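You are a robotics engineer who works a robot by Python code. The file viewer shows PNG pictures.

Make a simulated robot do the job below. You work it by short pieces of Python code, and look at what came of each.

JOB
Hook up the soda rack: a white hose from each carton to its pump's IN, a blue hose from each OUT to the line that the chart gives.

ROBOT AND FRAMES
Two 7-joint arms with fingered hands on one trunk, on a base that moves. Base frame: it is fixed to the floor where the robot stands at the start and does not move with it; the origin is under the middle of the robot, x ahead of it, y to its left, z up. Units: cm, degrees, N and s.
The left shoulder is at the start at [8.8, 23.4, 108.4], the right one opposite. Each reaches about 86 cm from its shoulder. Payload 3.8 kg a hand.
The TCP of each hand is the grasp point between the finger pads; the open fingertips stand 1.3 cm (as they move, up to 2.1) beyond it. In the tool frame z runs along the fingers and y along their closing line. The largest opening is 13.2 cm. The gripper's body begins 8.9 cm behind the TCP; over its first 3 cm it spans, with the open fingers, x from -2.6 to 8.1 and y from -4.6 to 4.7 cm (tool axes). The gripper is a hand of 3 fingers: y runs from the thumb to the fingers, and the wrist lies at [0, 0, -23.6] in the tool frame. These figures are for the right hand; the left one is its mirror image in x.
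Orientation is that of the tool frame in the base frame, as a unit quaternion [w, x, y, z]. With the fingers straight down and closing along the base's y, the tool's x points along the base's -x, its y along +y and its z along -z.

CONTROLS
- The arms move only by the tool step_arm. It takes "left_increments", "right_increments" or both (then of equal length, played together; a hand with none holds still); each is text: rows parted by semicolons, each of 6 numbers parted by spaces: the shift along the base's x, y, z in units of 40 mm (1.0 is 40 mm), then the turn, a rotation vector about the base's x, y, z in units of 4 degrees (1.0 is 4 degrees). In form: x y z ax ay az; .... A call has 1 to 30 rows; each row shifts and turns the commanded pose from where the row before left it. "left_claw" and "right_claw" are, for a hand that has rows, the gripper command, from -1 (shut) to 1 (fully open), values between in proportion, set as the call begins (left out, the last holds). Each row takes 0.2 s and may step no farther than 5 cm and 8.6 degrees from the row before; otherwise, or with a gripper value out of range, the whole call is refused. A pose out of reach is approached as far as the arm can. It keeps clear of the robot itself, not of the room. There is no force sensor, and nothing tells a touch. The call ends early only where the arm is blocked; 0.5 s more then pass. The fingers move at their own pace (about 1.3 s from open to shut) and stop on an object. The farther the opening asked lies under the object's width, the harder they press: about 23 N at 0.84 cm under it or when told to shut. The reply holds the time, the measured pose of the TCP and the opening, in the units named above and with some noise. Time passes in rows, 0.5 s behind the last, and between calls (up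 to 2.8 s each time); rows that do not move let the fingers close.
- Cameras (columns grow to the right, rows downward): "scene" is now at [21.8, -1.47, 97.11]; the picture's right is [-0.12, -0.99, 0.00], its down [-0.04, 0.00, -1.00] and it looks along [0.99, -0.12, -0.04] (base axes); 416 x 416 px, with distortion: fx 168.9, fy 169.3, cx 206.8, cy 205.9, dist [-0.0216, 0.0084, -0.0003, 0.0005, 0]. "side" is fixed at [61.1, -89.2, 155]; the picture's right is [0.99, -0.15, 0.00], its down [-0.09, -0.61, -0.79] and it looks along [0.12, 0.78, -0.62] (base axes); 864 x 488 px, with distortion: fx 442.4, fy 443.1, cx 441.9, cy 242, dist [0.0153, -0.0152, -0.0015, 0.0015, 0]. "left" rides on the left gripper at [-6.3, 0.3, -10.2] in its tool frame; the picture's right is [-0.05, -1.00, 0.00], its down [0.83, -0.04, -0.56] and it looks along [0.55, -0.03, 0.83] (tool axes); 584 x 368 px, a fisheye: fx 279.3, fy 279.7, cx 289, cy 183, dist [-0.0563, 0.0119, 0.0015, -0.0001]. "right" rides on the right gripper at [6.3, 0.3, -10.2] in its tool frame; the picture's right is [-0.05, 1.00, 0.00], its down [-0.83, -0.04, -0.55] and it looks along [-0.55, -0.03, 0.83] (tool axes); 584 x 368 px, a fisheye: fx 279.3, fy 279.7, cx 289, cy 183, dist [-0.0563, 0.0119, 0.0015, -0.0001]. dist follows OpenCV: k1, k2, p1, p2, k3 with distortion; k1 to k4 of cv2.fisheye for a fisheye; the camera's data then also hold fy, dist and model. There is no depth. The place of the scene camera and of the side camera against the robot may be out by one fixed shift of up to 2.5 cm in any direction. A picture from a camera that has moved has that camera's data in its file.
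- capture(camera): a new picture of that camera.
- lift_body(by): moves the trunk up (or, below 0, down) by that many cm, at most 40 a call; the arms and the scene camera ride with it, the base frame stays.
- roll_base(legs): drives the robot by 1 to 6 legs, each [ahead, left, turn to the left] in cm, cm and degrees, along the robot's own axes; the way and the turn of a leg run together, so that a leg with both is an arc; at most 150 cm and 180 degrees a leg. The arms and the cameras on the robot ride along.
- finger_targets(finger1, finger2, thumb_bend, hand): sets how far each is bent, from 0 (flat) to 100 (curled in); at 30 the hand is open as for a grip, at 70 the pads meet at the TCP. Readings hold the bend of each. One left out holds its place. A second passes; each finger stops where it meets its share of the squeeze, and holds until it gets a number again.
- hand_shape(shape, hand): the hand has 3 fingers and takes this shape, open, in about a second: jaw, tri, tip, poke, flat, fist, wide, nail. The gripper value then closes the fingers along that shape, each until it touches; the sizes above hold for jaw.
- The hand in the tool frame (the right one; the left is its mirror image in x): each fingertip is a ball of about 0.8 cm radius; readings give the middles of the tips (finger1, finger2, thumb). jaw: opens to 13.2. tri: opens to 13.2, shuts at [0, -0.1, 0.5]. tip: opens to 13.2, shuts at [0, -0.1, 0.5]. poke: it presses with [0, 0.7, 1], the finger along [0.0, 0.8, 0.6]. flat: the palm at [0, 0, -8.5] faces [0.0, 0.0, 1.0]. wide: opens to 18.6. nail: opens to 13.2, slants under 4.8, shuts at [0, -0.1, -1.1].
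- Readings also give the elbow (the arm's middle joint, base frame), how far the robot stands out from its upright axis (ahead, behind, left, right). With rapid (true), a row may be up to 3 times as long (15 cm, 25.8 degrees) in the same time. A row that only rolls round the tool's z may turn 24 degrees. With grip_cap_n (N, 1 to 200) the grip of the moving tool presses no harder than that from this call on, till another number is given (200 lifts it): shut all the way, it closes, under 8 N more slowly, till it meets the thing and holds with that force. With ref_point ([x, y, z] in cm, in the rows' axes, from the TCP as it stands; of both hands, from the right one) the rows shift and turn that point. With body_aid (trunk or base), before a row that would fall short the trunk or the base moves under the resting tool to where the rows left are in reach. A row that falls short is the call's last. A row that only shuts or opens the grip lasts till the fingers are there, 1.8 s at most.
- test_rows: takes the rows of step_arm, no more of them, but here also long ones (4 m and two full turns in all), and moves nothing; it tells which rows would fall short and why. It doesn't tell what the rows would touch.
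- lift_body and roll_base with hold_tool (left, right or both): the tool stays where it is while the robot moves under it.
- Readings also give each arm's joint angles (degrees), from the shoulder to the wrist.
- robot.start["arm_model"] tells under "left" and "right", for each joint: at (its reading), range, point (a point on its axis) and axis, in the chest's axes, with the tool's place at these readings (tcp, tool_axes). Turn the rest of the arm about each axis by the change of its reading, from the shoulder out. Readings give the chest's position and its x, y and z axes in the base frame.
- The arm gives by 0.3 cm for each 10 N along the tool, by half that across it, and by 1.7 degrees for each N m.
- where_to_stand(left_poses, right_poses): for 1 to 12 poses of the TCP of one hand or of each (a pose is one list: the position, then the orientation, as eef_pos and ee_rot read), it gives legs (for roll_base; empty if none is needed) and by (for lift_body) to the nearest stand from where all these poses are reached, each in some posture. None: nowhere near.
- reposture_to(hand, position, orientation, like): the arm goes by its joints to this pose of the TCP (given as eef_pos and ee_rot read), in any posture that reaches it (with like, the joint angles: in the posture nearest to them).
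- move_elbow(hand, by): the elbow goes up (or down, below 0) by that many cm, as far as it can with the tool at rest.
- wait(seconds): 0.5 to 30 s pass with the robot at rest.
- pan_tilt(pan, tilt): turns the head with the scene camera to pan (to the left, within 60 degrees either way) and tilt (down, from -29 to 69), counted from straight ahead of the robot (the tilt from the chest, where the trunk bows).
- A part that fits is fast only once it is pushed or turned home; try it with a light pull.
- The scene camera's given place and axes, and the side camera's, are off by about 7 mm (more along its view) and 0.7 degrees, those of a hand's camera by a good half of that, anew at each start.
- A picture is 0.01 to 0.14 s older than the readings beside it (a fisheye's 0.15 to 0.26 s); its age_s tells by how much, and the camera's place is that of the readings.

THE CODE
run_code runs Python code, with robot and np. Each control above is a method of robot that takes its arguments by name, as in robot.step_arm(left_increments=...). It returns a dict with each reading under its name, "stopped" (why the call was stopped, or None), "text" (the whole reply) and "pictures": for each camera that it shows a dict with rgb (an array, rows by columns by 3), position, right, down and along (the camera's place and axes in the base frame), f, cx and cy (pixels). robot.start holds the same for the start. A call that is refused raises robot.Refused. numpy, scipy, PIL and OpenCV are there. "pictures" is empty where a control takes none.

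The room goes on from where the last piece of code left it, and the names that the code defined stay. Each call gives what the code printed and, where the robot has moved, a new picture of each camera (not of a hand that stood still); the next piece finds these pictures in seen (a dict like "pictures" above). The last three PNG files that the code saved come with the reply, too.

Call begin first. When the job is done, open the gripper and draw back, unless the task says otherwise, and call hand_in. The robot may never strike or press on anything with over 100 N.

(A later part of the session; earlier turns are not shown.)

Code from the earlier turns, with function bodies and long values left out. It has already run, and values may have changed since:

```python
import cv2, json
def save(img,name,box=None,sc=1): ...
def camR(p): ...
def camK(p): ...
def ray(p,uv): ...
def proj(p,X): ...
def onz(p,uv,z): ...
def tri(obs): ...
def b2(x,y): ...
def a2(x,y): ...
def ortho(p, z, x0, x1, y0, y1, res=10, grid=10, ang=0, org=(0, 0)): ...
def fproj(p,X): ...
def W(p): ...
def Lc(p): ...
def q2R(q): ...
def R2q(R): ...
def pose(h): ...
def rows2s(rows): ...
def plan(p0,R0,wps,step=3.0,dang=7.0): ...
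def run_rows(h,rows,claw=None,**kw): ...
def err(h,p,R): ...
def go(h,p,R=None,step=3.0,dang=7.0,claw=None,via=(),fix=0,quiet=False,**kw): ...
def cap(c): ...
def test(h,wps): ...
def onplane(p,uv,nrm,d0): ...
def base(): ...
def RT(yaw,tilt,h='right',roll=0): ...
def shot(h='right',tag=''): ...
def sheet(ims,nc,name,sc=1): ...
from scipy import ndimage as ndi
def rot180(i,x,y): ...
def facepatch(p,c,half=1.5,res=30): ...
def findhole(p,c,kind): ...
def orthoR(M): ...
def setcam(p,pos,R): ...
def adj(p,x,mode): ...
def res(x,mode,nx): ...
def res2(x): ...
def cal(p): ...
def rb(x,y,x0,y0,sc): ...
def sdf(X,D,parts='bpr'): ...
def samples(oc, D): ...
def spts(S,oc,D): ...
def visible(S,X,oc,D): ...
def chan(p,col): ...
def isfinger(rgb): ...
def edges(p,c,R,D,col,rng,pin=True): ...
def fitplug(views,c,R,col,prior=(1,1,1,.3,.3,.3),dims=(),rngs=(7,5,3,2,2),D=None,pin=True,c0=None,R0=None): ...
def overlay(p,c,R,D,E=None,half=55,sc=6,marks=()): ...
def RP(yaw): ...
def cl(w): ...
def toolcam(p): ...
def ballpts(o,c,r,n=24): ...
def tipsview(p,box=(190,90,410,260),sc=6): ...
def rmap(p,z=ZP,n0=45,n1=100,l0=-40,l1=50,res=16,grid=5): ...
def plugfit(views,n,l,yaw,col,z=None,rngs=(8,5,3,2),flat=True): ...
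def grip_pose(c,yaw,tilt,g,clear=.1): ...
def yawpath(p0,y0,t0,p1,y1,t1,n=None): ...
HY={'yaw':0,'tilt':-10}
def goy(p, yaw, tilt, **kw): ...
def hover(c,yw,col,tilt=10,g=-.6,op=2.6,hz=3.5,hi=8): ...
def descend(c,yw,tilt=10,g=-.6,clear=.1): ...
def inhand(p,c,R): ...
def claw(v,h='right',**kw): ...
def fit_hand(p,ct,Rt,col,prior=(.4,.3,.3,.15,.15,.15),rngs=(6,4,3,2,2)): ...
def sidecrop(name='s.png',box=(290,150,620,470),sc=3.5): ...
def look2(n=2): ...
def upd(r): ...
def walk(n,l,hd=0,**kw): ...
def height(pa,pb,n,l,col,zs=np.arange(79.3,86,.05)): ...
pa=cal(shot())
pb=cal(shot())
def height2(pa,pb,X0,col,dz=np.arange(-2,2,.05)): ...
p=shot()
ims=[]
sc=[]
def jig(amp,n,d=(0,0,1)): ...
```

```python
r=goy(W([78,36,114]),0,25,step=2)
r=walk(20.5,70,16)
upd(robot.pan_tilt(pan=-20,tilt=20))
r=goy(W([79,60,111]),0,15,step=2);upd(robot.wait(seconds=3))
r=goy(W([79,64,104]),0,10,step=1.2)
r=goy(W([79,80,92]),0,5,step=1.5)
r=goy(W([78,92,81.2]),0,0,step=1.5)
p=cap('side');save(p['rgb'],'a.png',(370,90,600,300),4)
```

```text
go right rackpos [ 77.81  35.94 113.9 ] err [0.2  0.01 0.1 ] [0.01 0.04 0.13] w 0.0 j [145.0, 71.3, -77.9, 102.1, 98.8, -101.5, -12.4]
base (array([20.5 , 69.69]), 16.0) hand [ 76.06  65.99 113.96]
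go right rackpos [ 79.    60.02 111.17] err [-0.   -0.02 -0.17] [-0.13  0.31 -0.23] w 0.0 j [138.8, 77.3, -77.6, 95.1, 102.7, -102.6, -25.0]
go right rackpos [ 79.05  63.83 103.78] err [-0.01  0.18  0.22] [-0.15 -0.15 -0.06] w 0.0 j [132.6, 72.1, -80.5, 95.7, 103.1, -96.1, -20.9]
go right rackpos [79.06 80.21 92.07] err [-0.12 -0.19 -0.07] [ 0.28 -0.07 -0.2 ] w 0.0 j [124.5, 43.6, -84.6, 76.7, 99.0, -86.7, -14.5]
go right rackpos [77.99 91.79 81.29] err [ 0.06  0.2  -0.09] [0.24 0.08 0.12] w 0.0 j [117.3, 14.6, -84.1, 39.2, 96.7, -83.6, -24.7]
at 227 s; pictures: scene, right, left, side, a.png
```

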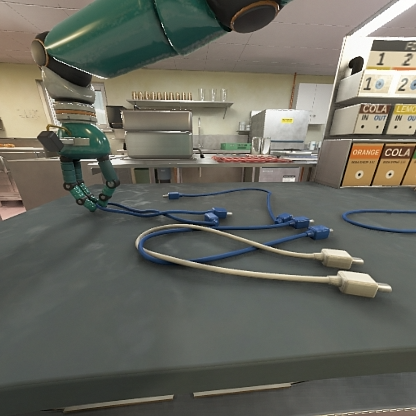

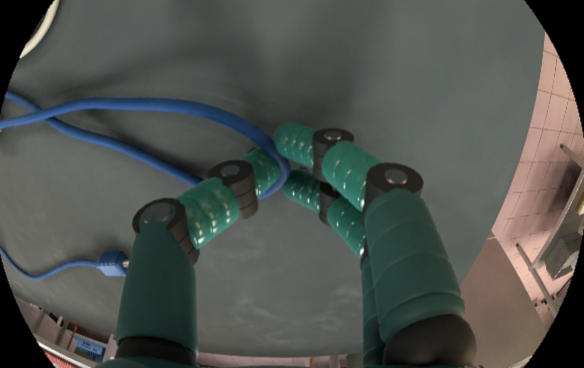

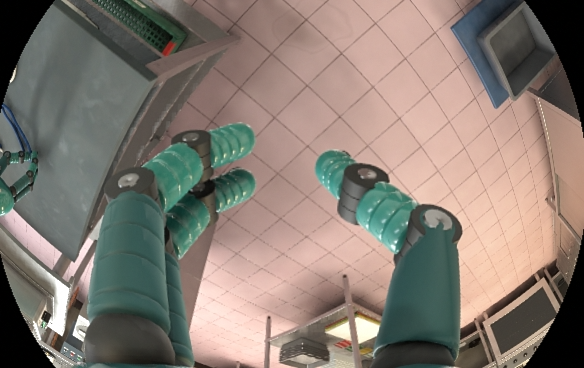

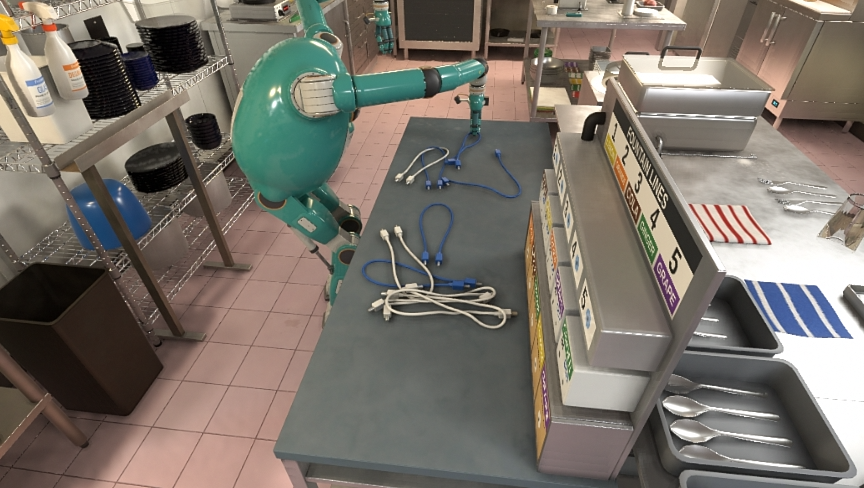

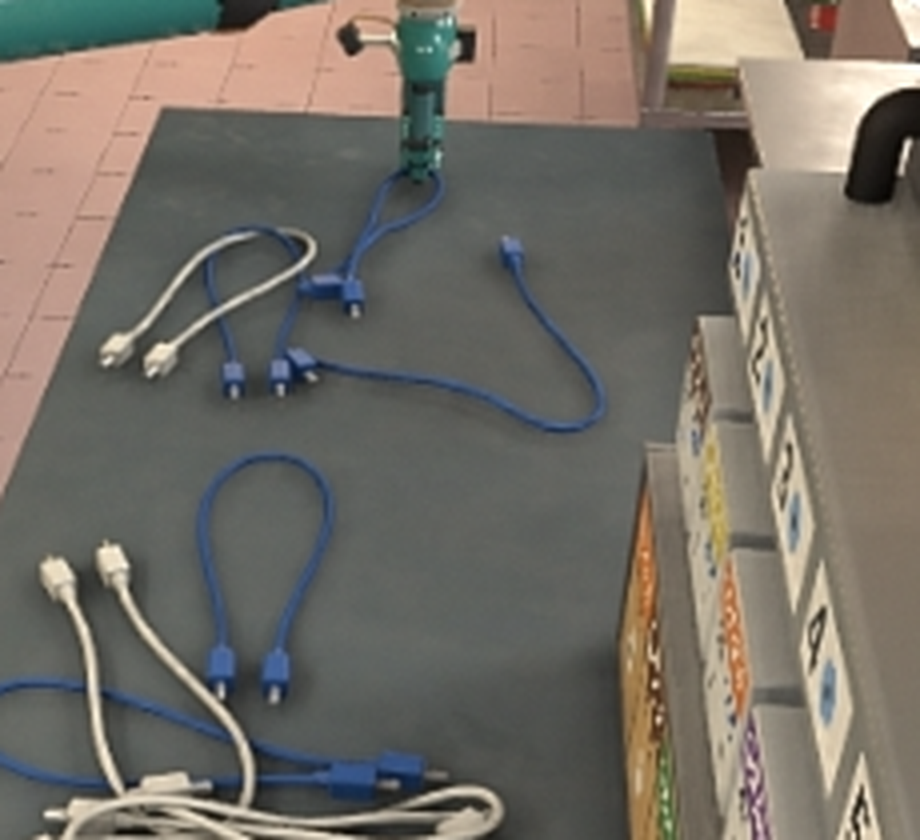

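```python
r=claw(cl(3.0))
r=goy(W([77,90,90]),0,0,step=1.5)
r=goy(W([72,68,100]),0,-5,claw=1)
p=cal(shot());m1=rmap(p,n0=50,n1=100,l0=40,l1=105,res=14)
r=goy(W([64,60,104]),0,0)
r=walk(20.5,22,10)
r=goy(W([68,0,98]),0,-10);pa=cal(shot())
r=goy(W([76,0,92]),-20,-5);pb=cal(shot())
save(m1,'a.png');save(rmap(pa,n0=50,n1=96,l0=-25,l1=45,res=22),'b.png');save(pb['rgb'][::-1,::-1].copy(),'c.png',(100,60,480,368),4)
```

```text
go right rackpos [76.88 90.28 90.01] err [ 0.05 -0.31 -0.01] [ 0.07 -0.36  0.12] w 3.19 j [125.6, 23.1, -83.2, 50.7, 102.1, -89.9, -19.6]
go right rackpos [72.18 67.85 99.94] err [-0.13  0.19  0.06] [-0.26  0.18  0.03] w 13.19 j [127.7, 66.7, -77.7, 97.4, 114.1, -97.5, -13.1]
go right rackpos [ 63.81  60.07 103.95] err [ 0.17 -0.11  0.05] [-0.01 -0.11  0.  ] w 13.19 j [133.4, 84.4, -72.5, 120.8, 120.8, -99.9, -4.4]
base (array([20.41, 22.02]), 10.6) hand [ 62.79   8.96 103.91]
go right rackpos [68.   -0.02 98.02] err [ 0.    0.02 -0.02] [-0.07  0.17  0.07] w 13.19 j [119.8, 92.0, -75.4, 109.3, 116.8, -101.4, -32.5]
go right rackpos [76.17 -0.   91.93] err [-0.17  0.04  0.07] [-0.11 -0.37  0.24] w 13.19 j [116.7, 86.0, -82.4, 98.0, 108.5, -90.7, -21.5]
at 243 s; pictures: scene, right, left, side, a.png, b.png, c.png
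```

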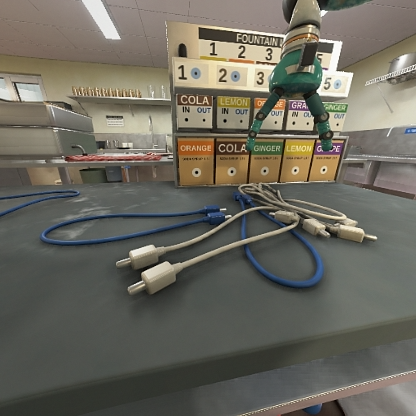

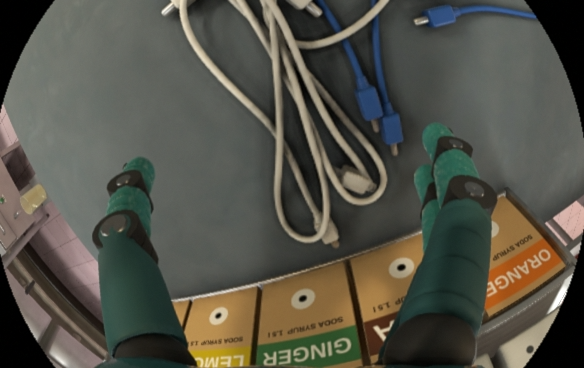

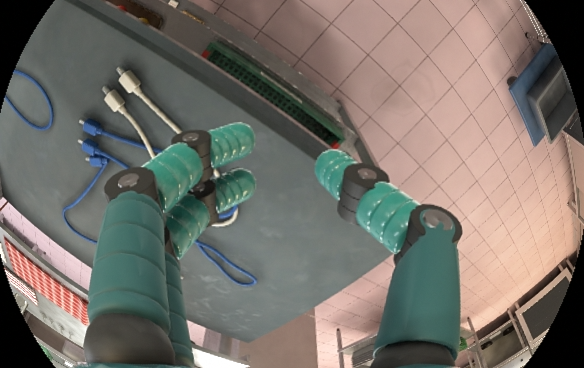

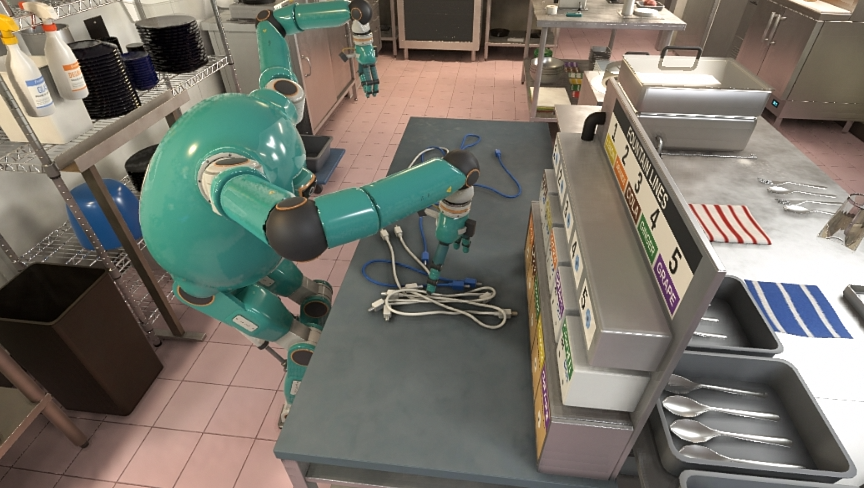

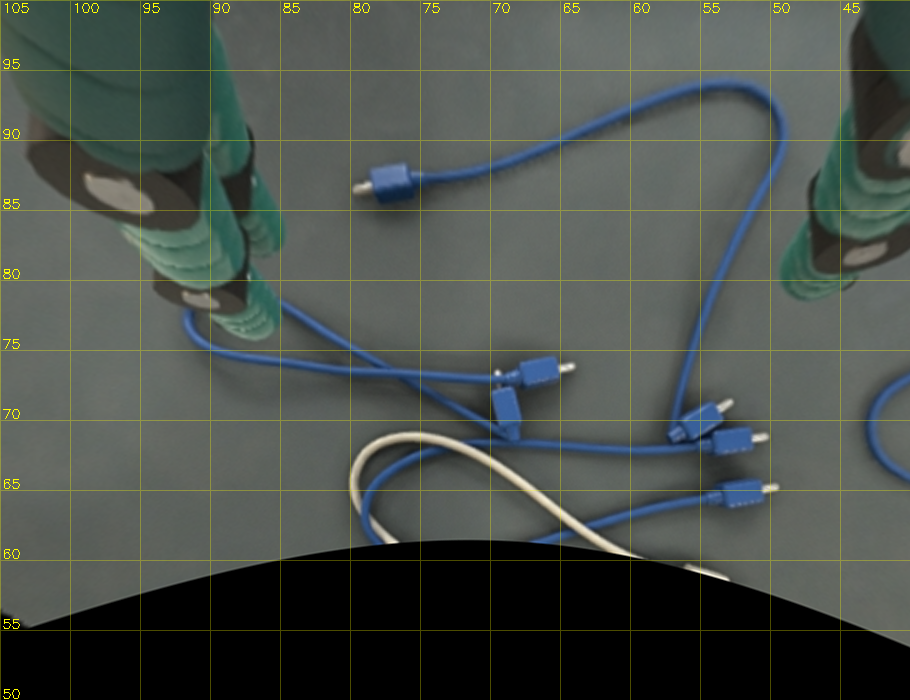

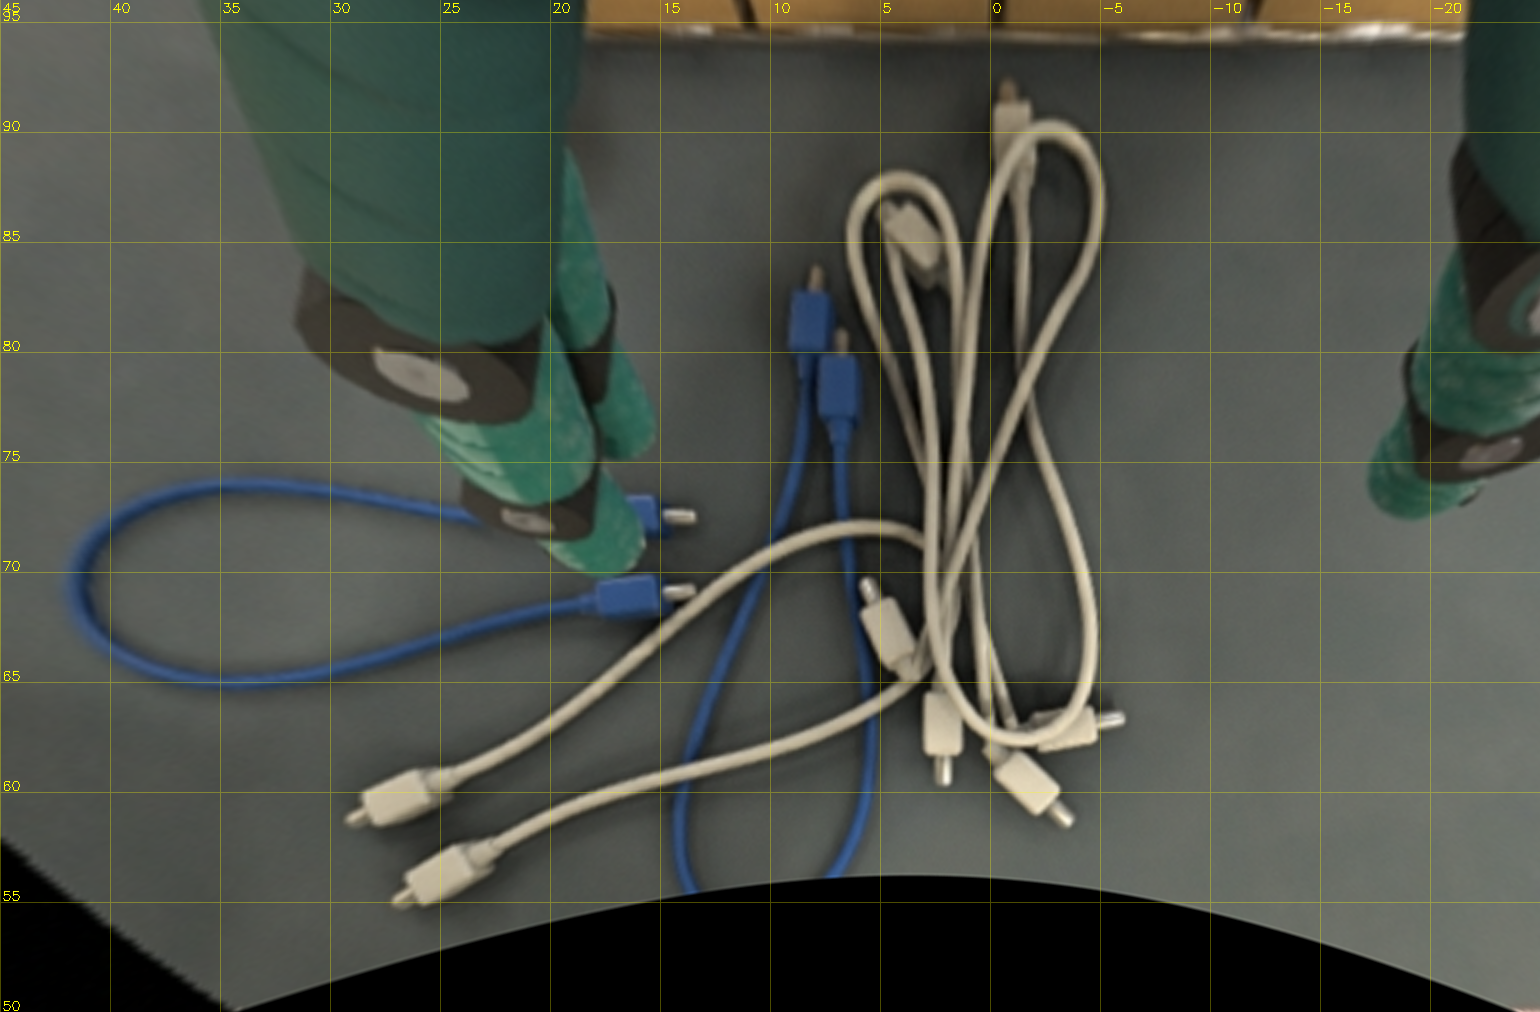

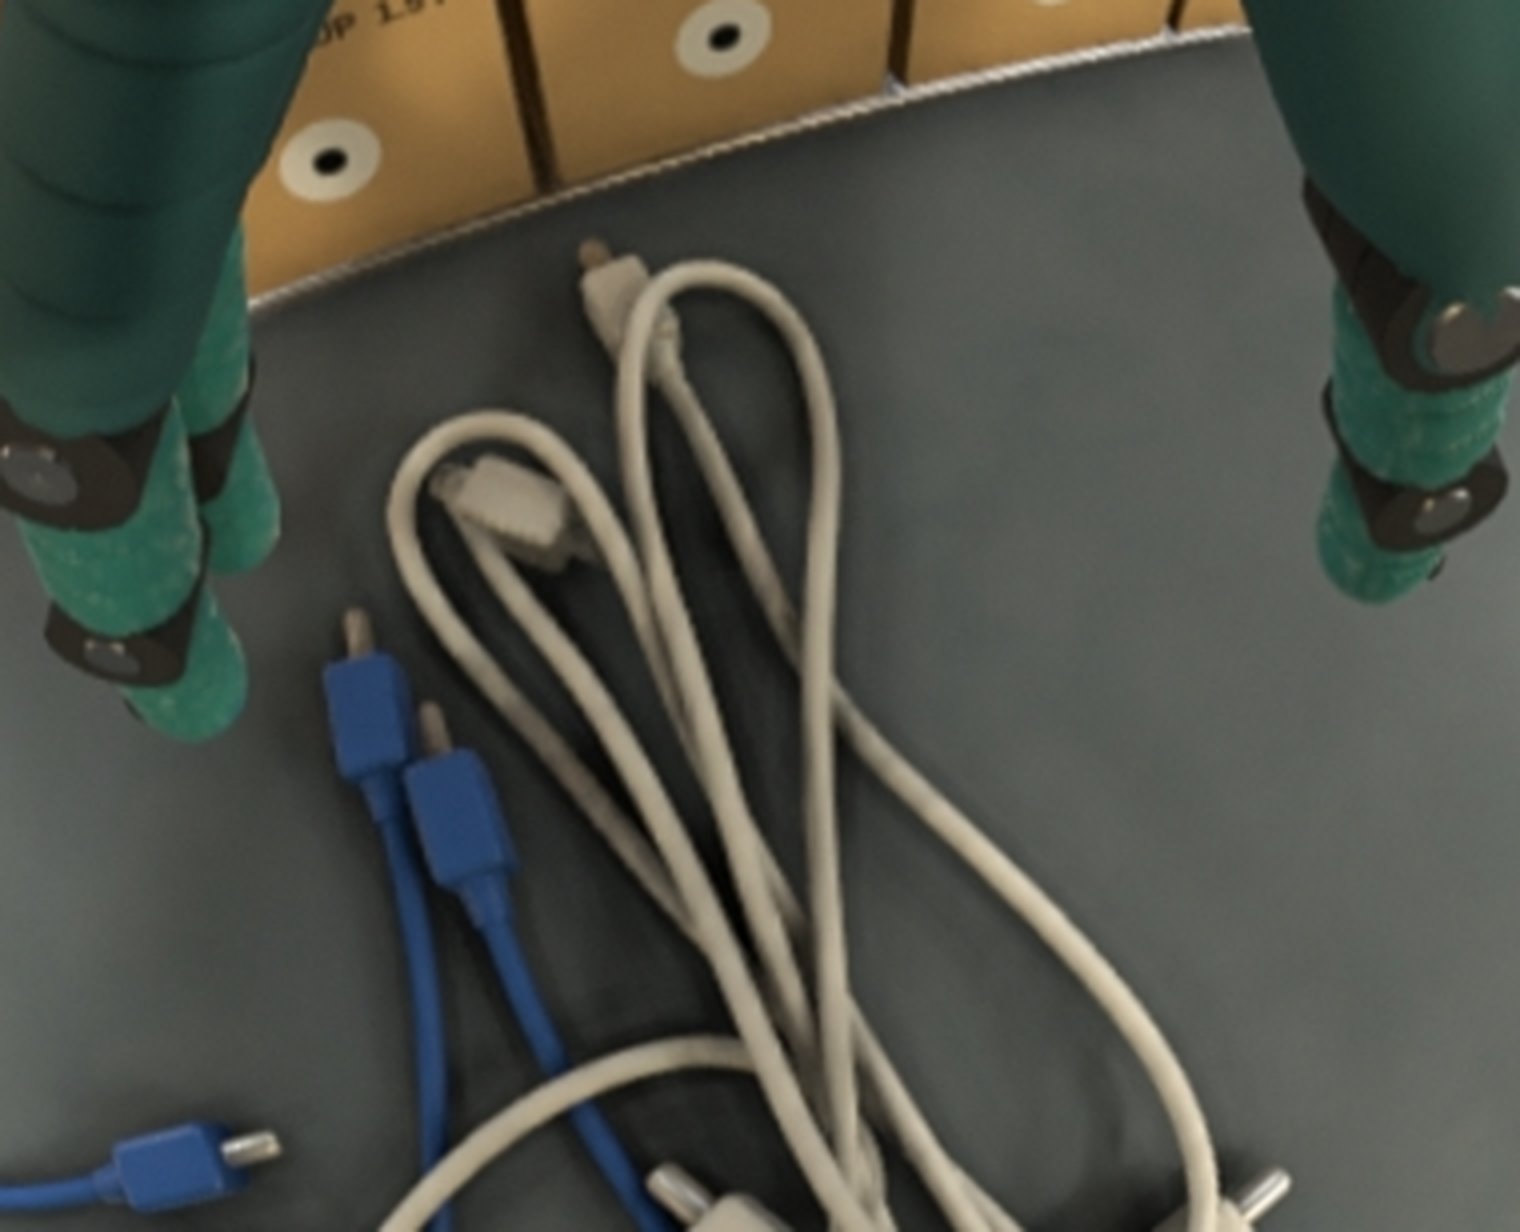

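```python
r=goy(W([64,24,88]),100,0,claw=cl(2.0),via=()) if False else None
r=goy(W([66,10,97]),30,0,claw=cl(2.0))
r=goy(W([66,26,88]),100,0)
upd(robot.pan_tilt(pan=0,tilt=0));p=cap('scene');tp,tR=pose('right')
res=25;xs=np.arange(10,-8,-1/res);zs=np.arange(-28,3,1/res);XX,ZZ=np.meshgrid(xs,zs)
X=np.stack([XX,0*XX,ZZ],-1).reshape(-1,3)@tR.T+tp;uv=fproj(p,X).astype(np.float32).reshape(*XX.shape,2)
im=cv2.remap(p['rgb'],uv[...,0],uv[...,1],cv2.INTER_CUBIC)
for x in range(-8,11,2): cv2.line(im,(int((10-x)*res),0),(int((10-x)*res),im.shape[0]),(255,255,0),1);cv2.putText(im,str(x),(int((10-x)*res),12),0,.45,(255,0,0),1)
for z in range(-28,3,4): cv2.line(im,(0,int((z+28)*res)),(im.shape[1],int((z+28)*res)),(255,255,0),1);cv2.putText(im,str(z),(0,int((z+28)*res)),0,.45,(255,0,0),1)
save(im,'a.png',None,1.3);print((p['position']-tp)@tR)
```

```text
go right rackpos [65.97  9.86 97.03] err [ 0.07  0.12 -0.03] [ 0.36 -0.07  0.13] w 2.57 j [122.0, 81.0, -72.9, 120.7, 110.4, -93.8, -41.0]
go right rackpos [65.99 26.01 87.97] err [ 0.01 -0.01  0.03] [-0.1  -0.56  0.08] w 1.94 j [116.1, 50.2, -75.7, 108.0, 97.2, -88.3, -96.0]
[-4.5  23.59 -9.42]
at 249 s; pictures: scene, right, side, a.png
```

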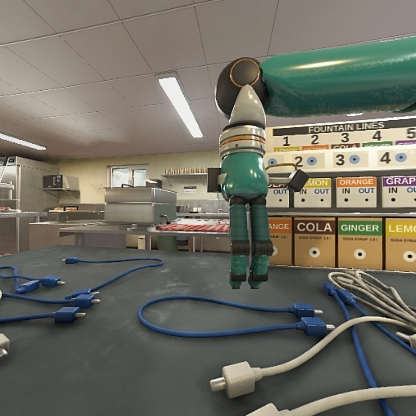

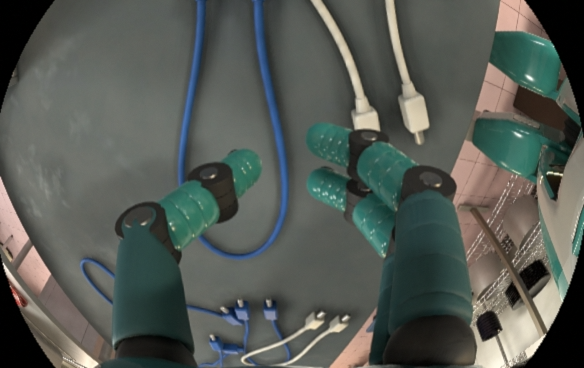

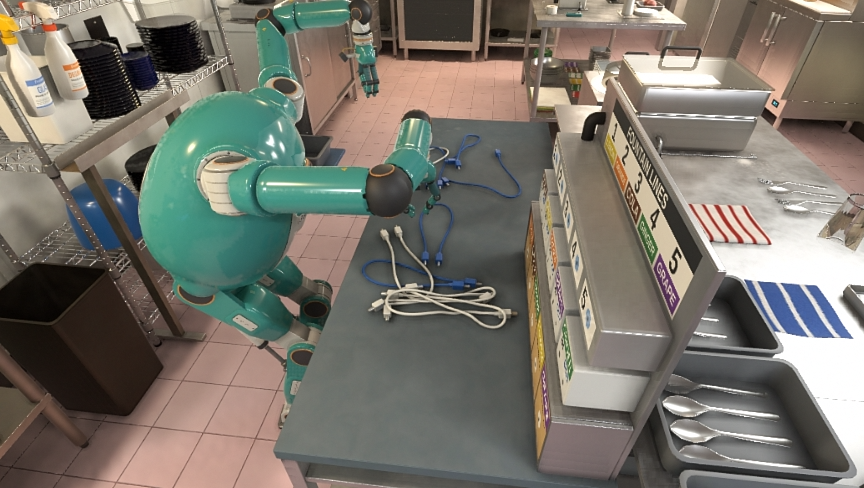

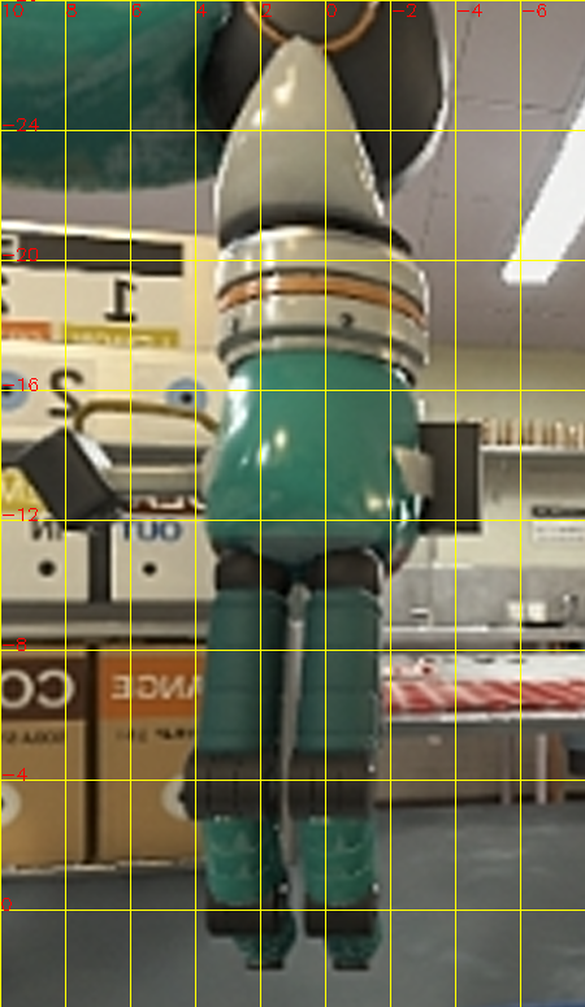

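```python
def dirv(yaw): return np.array([np.cos(np.radians(yaw)),np.sin(np.radians(yaw)),0])
def stereo(n,l,yaw,z=81,h=7,back=1.5,b=2.5,op=9):
    out=[];X=np.array([n,l,z+h])-back*dirv(yaw)
    for sg in(1,-1):
        r=goy(W(X+sg*b*dirv(yaw+90)),yaw,0,claw=cl(op),quiet=True);out.append(cal(shot()))
    return out
def hosept(ps,n,l,z,yaw,col,half=1.2):
    # centre of the hose across its run, in each picture; then the height where both agree
    def ctr(p,X):
        t=np.arange(-half,half,.03);Q=np.array([W(X+a*dirv(yaw+90)) for a in t]);uv=fproj(p,Q).astype(np.float32)
        v=cv2.remap(chan(p,col),uv[:,:1],uv[:,1:],cv2.INTER_CUBIC)[:,0];m=v>(v.max()+v.min())/2
        lab,k=ndi.label(m);cs_=[t[lab==i].mean() for i in range(1,k+1)];return min(cs_,key=abs)
    X=np.array([n,l,z],float)
    for it in range(4):
        pts=[W(X+ctr(p,X)*dirv(yaw+90)) for p in ps]
        A=[np.cross(W(dirv(yaw)),q-p['position']) for p,q in zip(ps,pts)]+[np.cross(W(dirv(yaw+90)),W(X)-ps[0]['position'])]
        X=Lc(np.linalg.solve(np.array(A),[A[0]@pts[0],A[1]@pts[1],A[2]@W(X)]))
    return X
upd(robot.pan_tilt(pan=-30,tilt=15))
r=goy(W([72,8,95]),20,0,claw=cl(9),quiet=True)
ps=stereo(85,-4.7,0,81)
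X=hosept(ps,85,-4.7,81,0,'w');print(X)
sheet([rmap(p,z=X[2],n0=74,n1=94,l0=-13,l1=7,res=35,grid=2) for p in ps],2,'a.png')
```

```text
[85.5  -4.86 79.84]
at 256 s; pictures: scene, right, side, a.png
```

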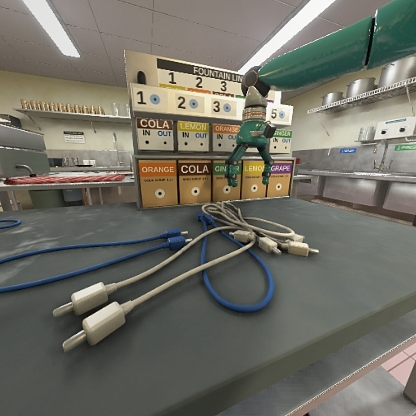

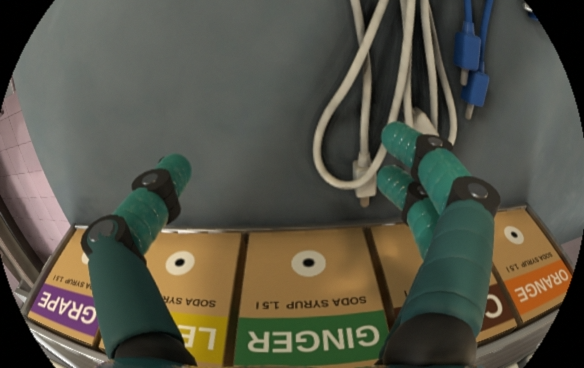

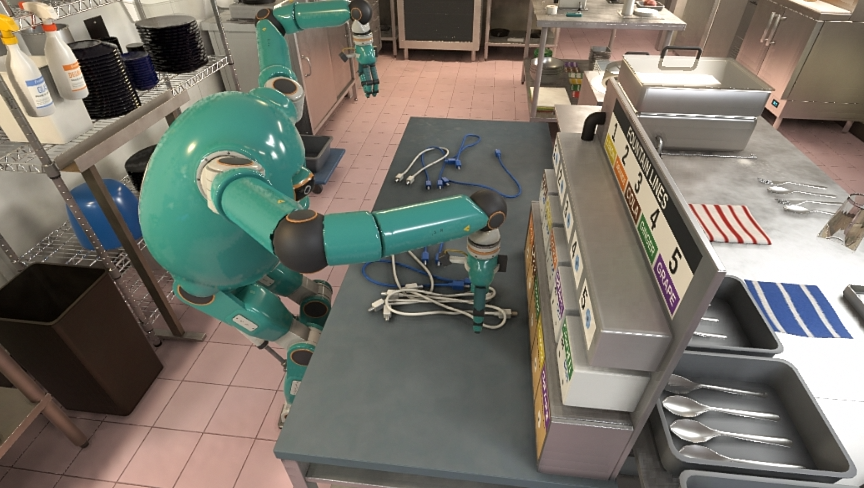

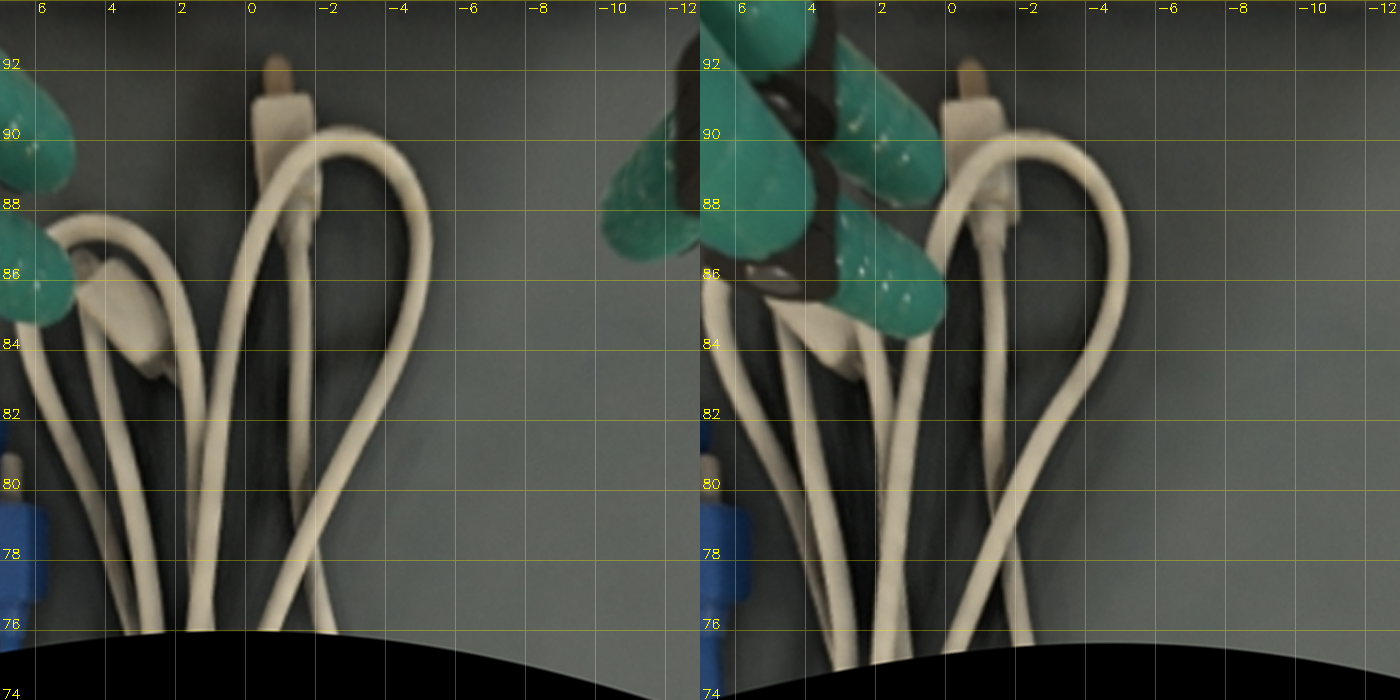

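```python
X=hosept(ps,87,-5,80,0,'w');print(X)
r=goy(W([X[0],X[1]+.05,85]),0,3,claw=cl(1.9),quiet=True)
r=goy(W([X[0],X[1]+.05,82]),0,3,step=1,fix=1,quiet=True)
r=goy(W([X[0],X[1]+.05,80.5]),0,3,step=.6)
r=claw(-1,grip_cap_n=12);p=shot();print(p['w']);save(tipsview(p),'b.png')
ims=[]
r=goy(W([85,-9,90]),0,5,step=1);ims.append(cap('side'))
r=goy(W([82,-16,104]),0,15,step=1);ims.append(cap('side'))
sheet([p['rgb'][130:470,280:600] for p in ims],2,'a.png',2.6)
```

```text
[86.89 -4.99 80.22]
go right rackpos [86.82 -5.11 80.89] err [ 0.11  0.14 -0.39] [-0.01  0.24  0.02] w 1.77 j [101.5, 76.0, -82.0, 75.8, 96.7, -75.5, -56.8]
0.03
go right rackpos [85.11 -9.06 89.68] err [-0.1   0.09  0.32] [-0.17  0.11  0.12] w 0.03 j [108.3, 86.2, -80.2, 81.6, 99.0, -83.0, -59.1]
go right rackpos [ 82.08 -15.96 104.12] err [-0.08 -0.01 -0.12] [ 0.41 -0.23 -0.39] w 0.03 j [116.2, 100.3, -70.2, 86.1, 97.8, -93.7, -65.5]
at 269 s; pictures: scene, right, side, b.png, a.png
```

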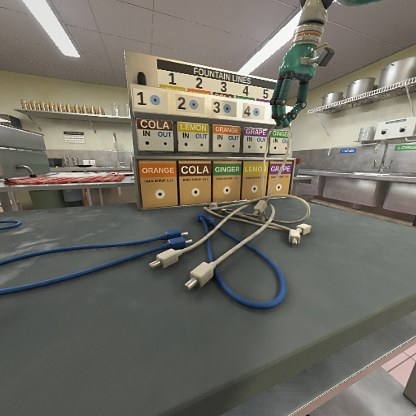

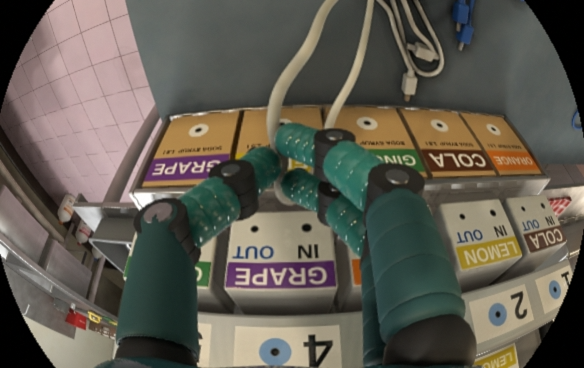

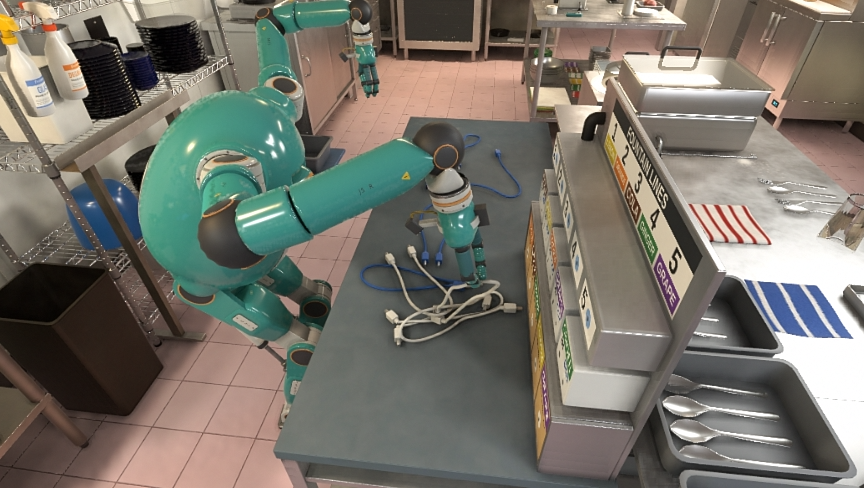

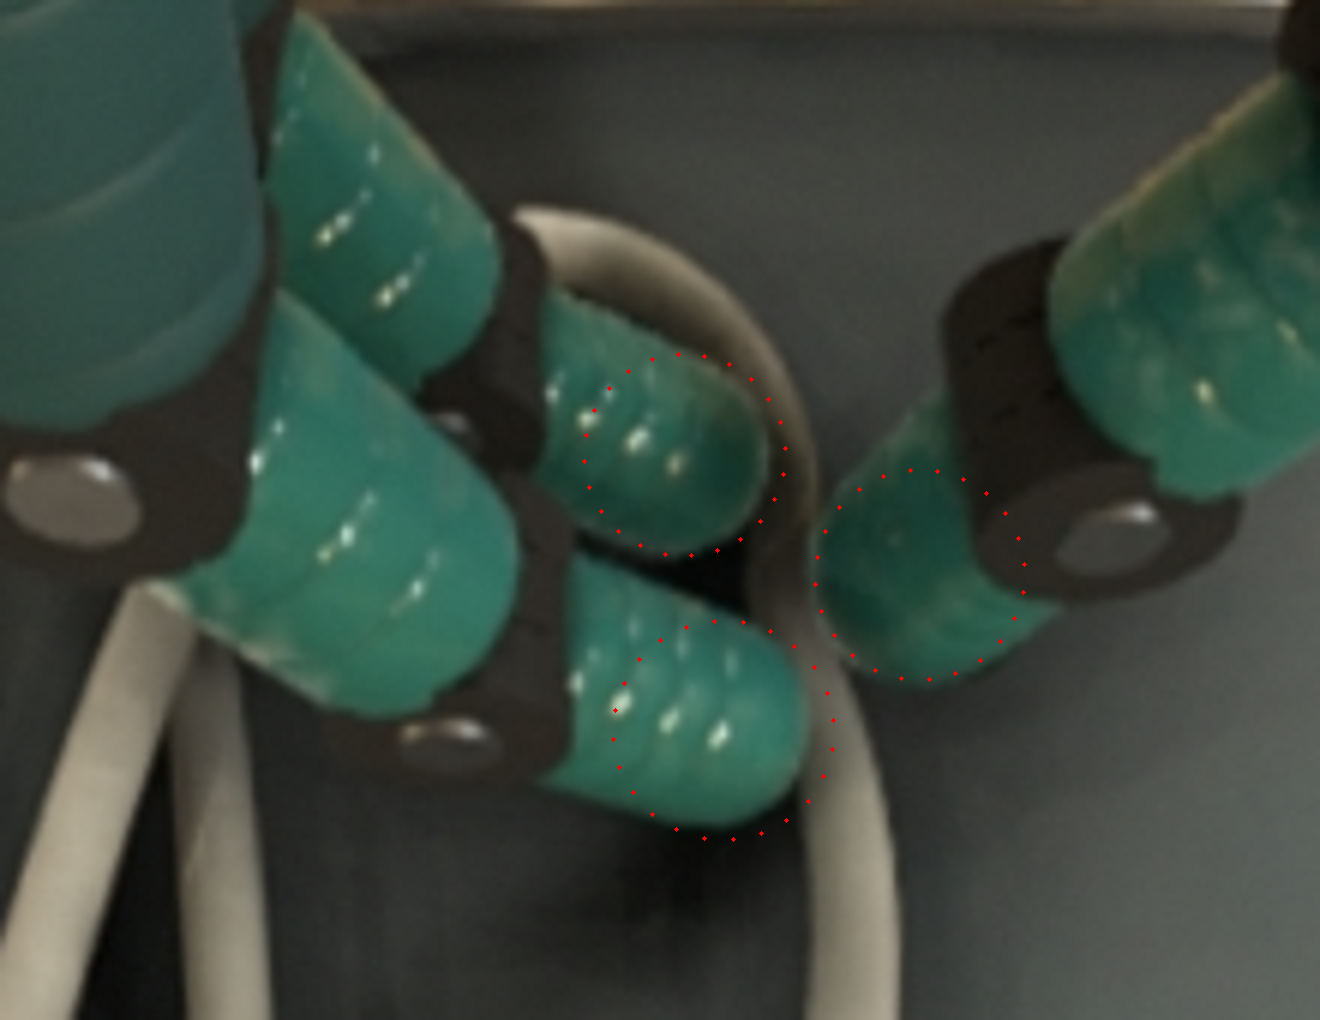

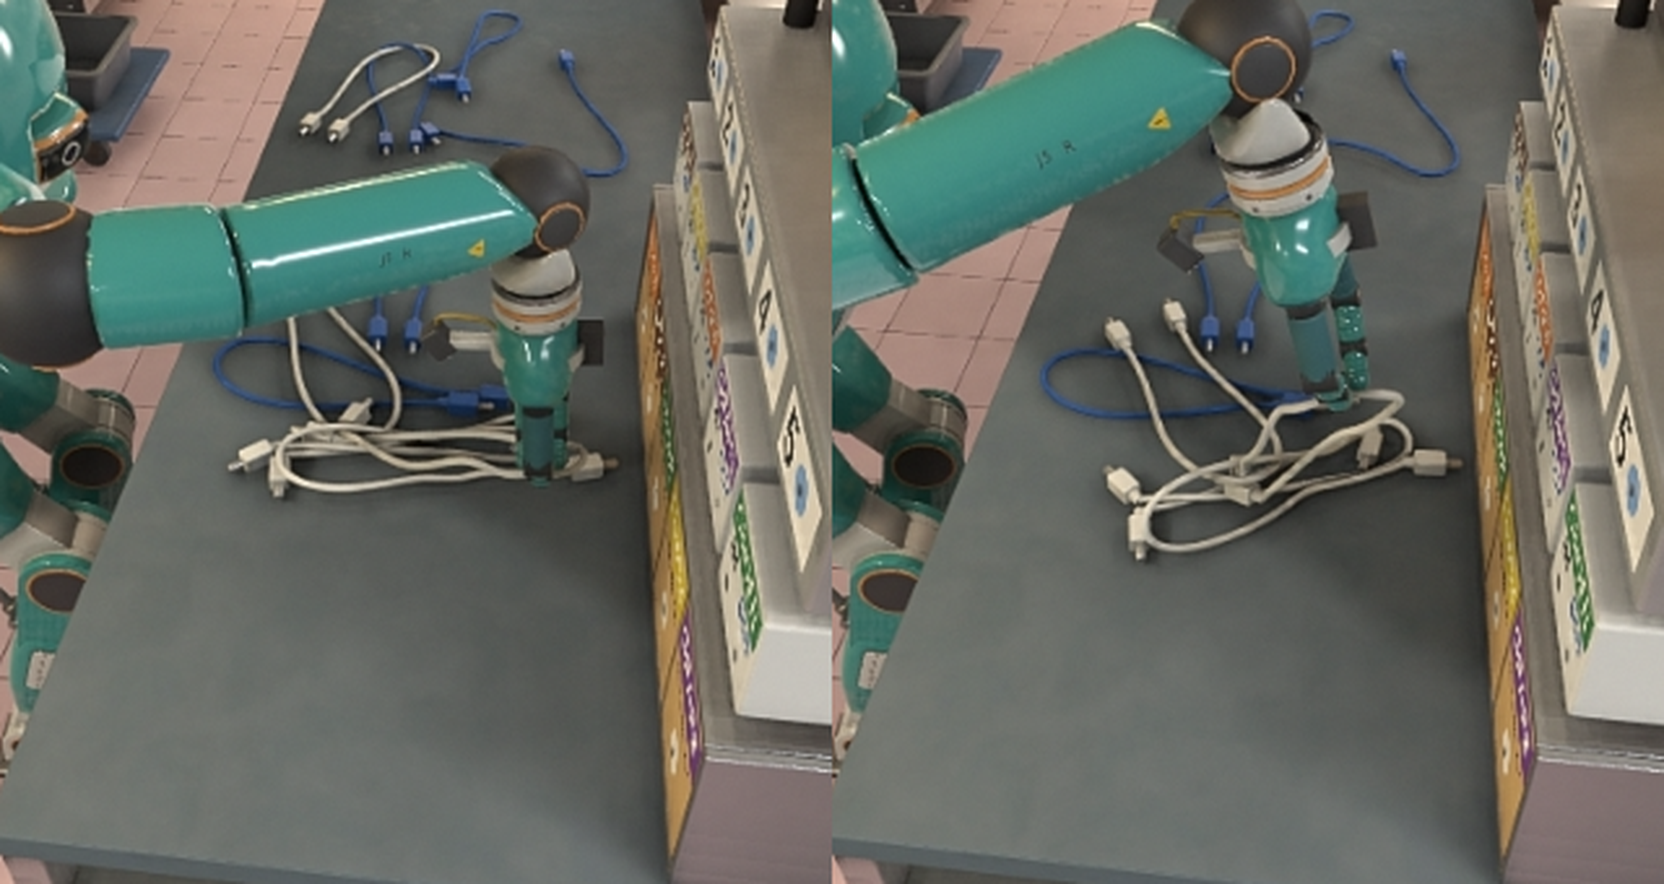

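```python
ims=[];sc=[]
r=goy(W([77,-13,114]),0,30,step=1);ims.append(cap('side'));sc.append(cap('scene'))
jig(4,3);ims.append(cap('side'));sc.append(cap('scene'))
sheet([p['rgb'][130:470,280:600] for p in ims],2,'a.png',2.6)
sheet([p['rgb'][60:340,100:416] for p in sc],2,'b.png',2.6)
```

```text
go right rackpos [ 76.88 -13.03 114.07] err [ 0.12 -0.   -0.07] [-0.24  0.32  0.1 ] w 0.03 j [122.6, 109.8, -59.8, 103.9, 96.9, -95.1, -54.2]
at 275 s; pictures: scene, right, side, a.png, b.png
```

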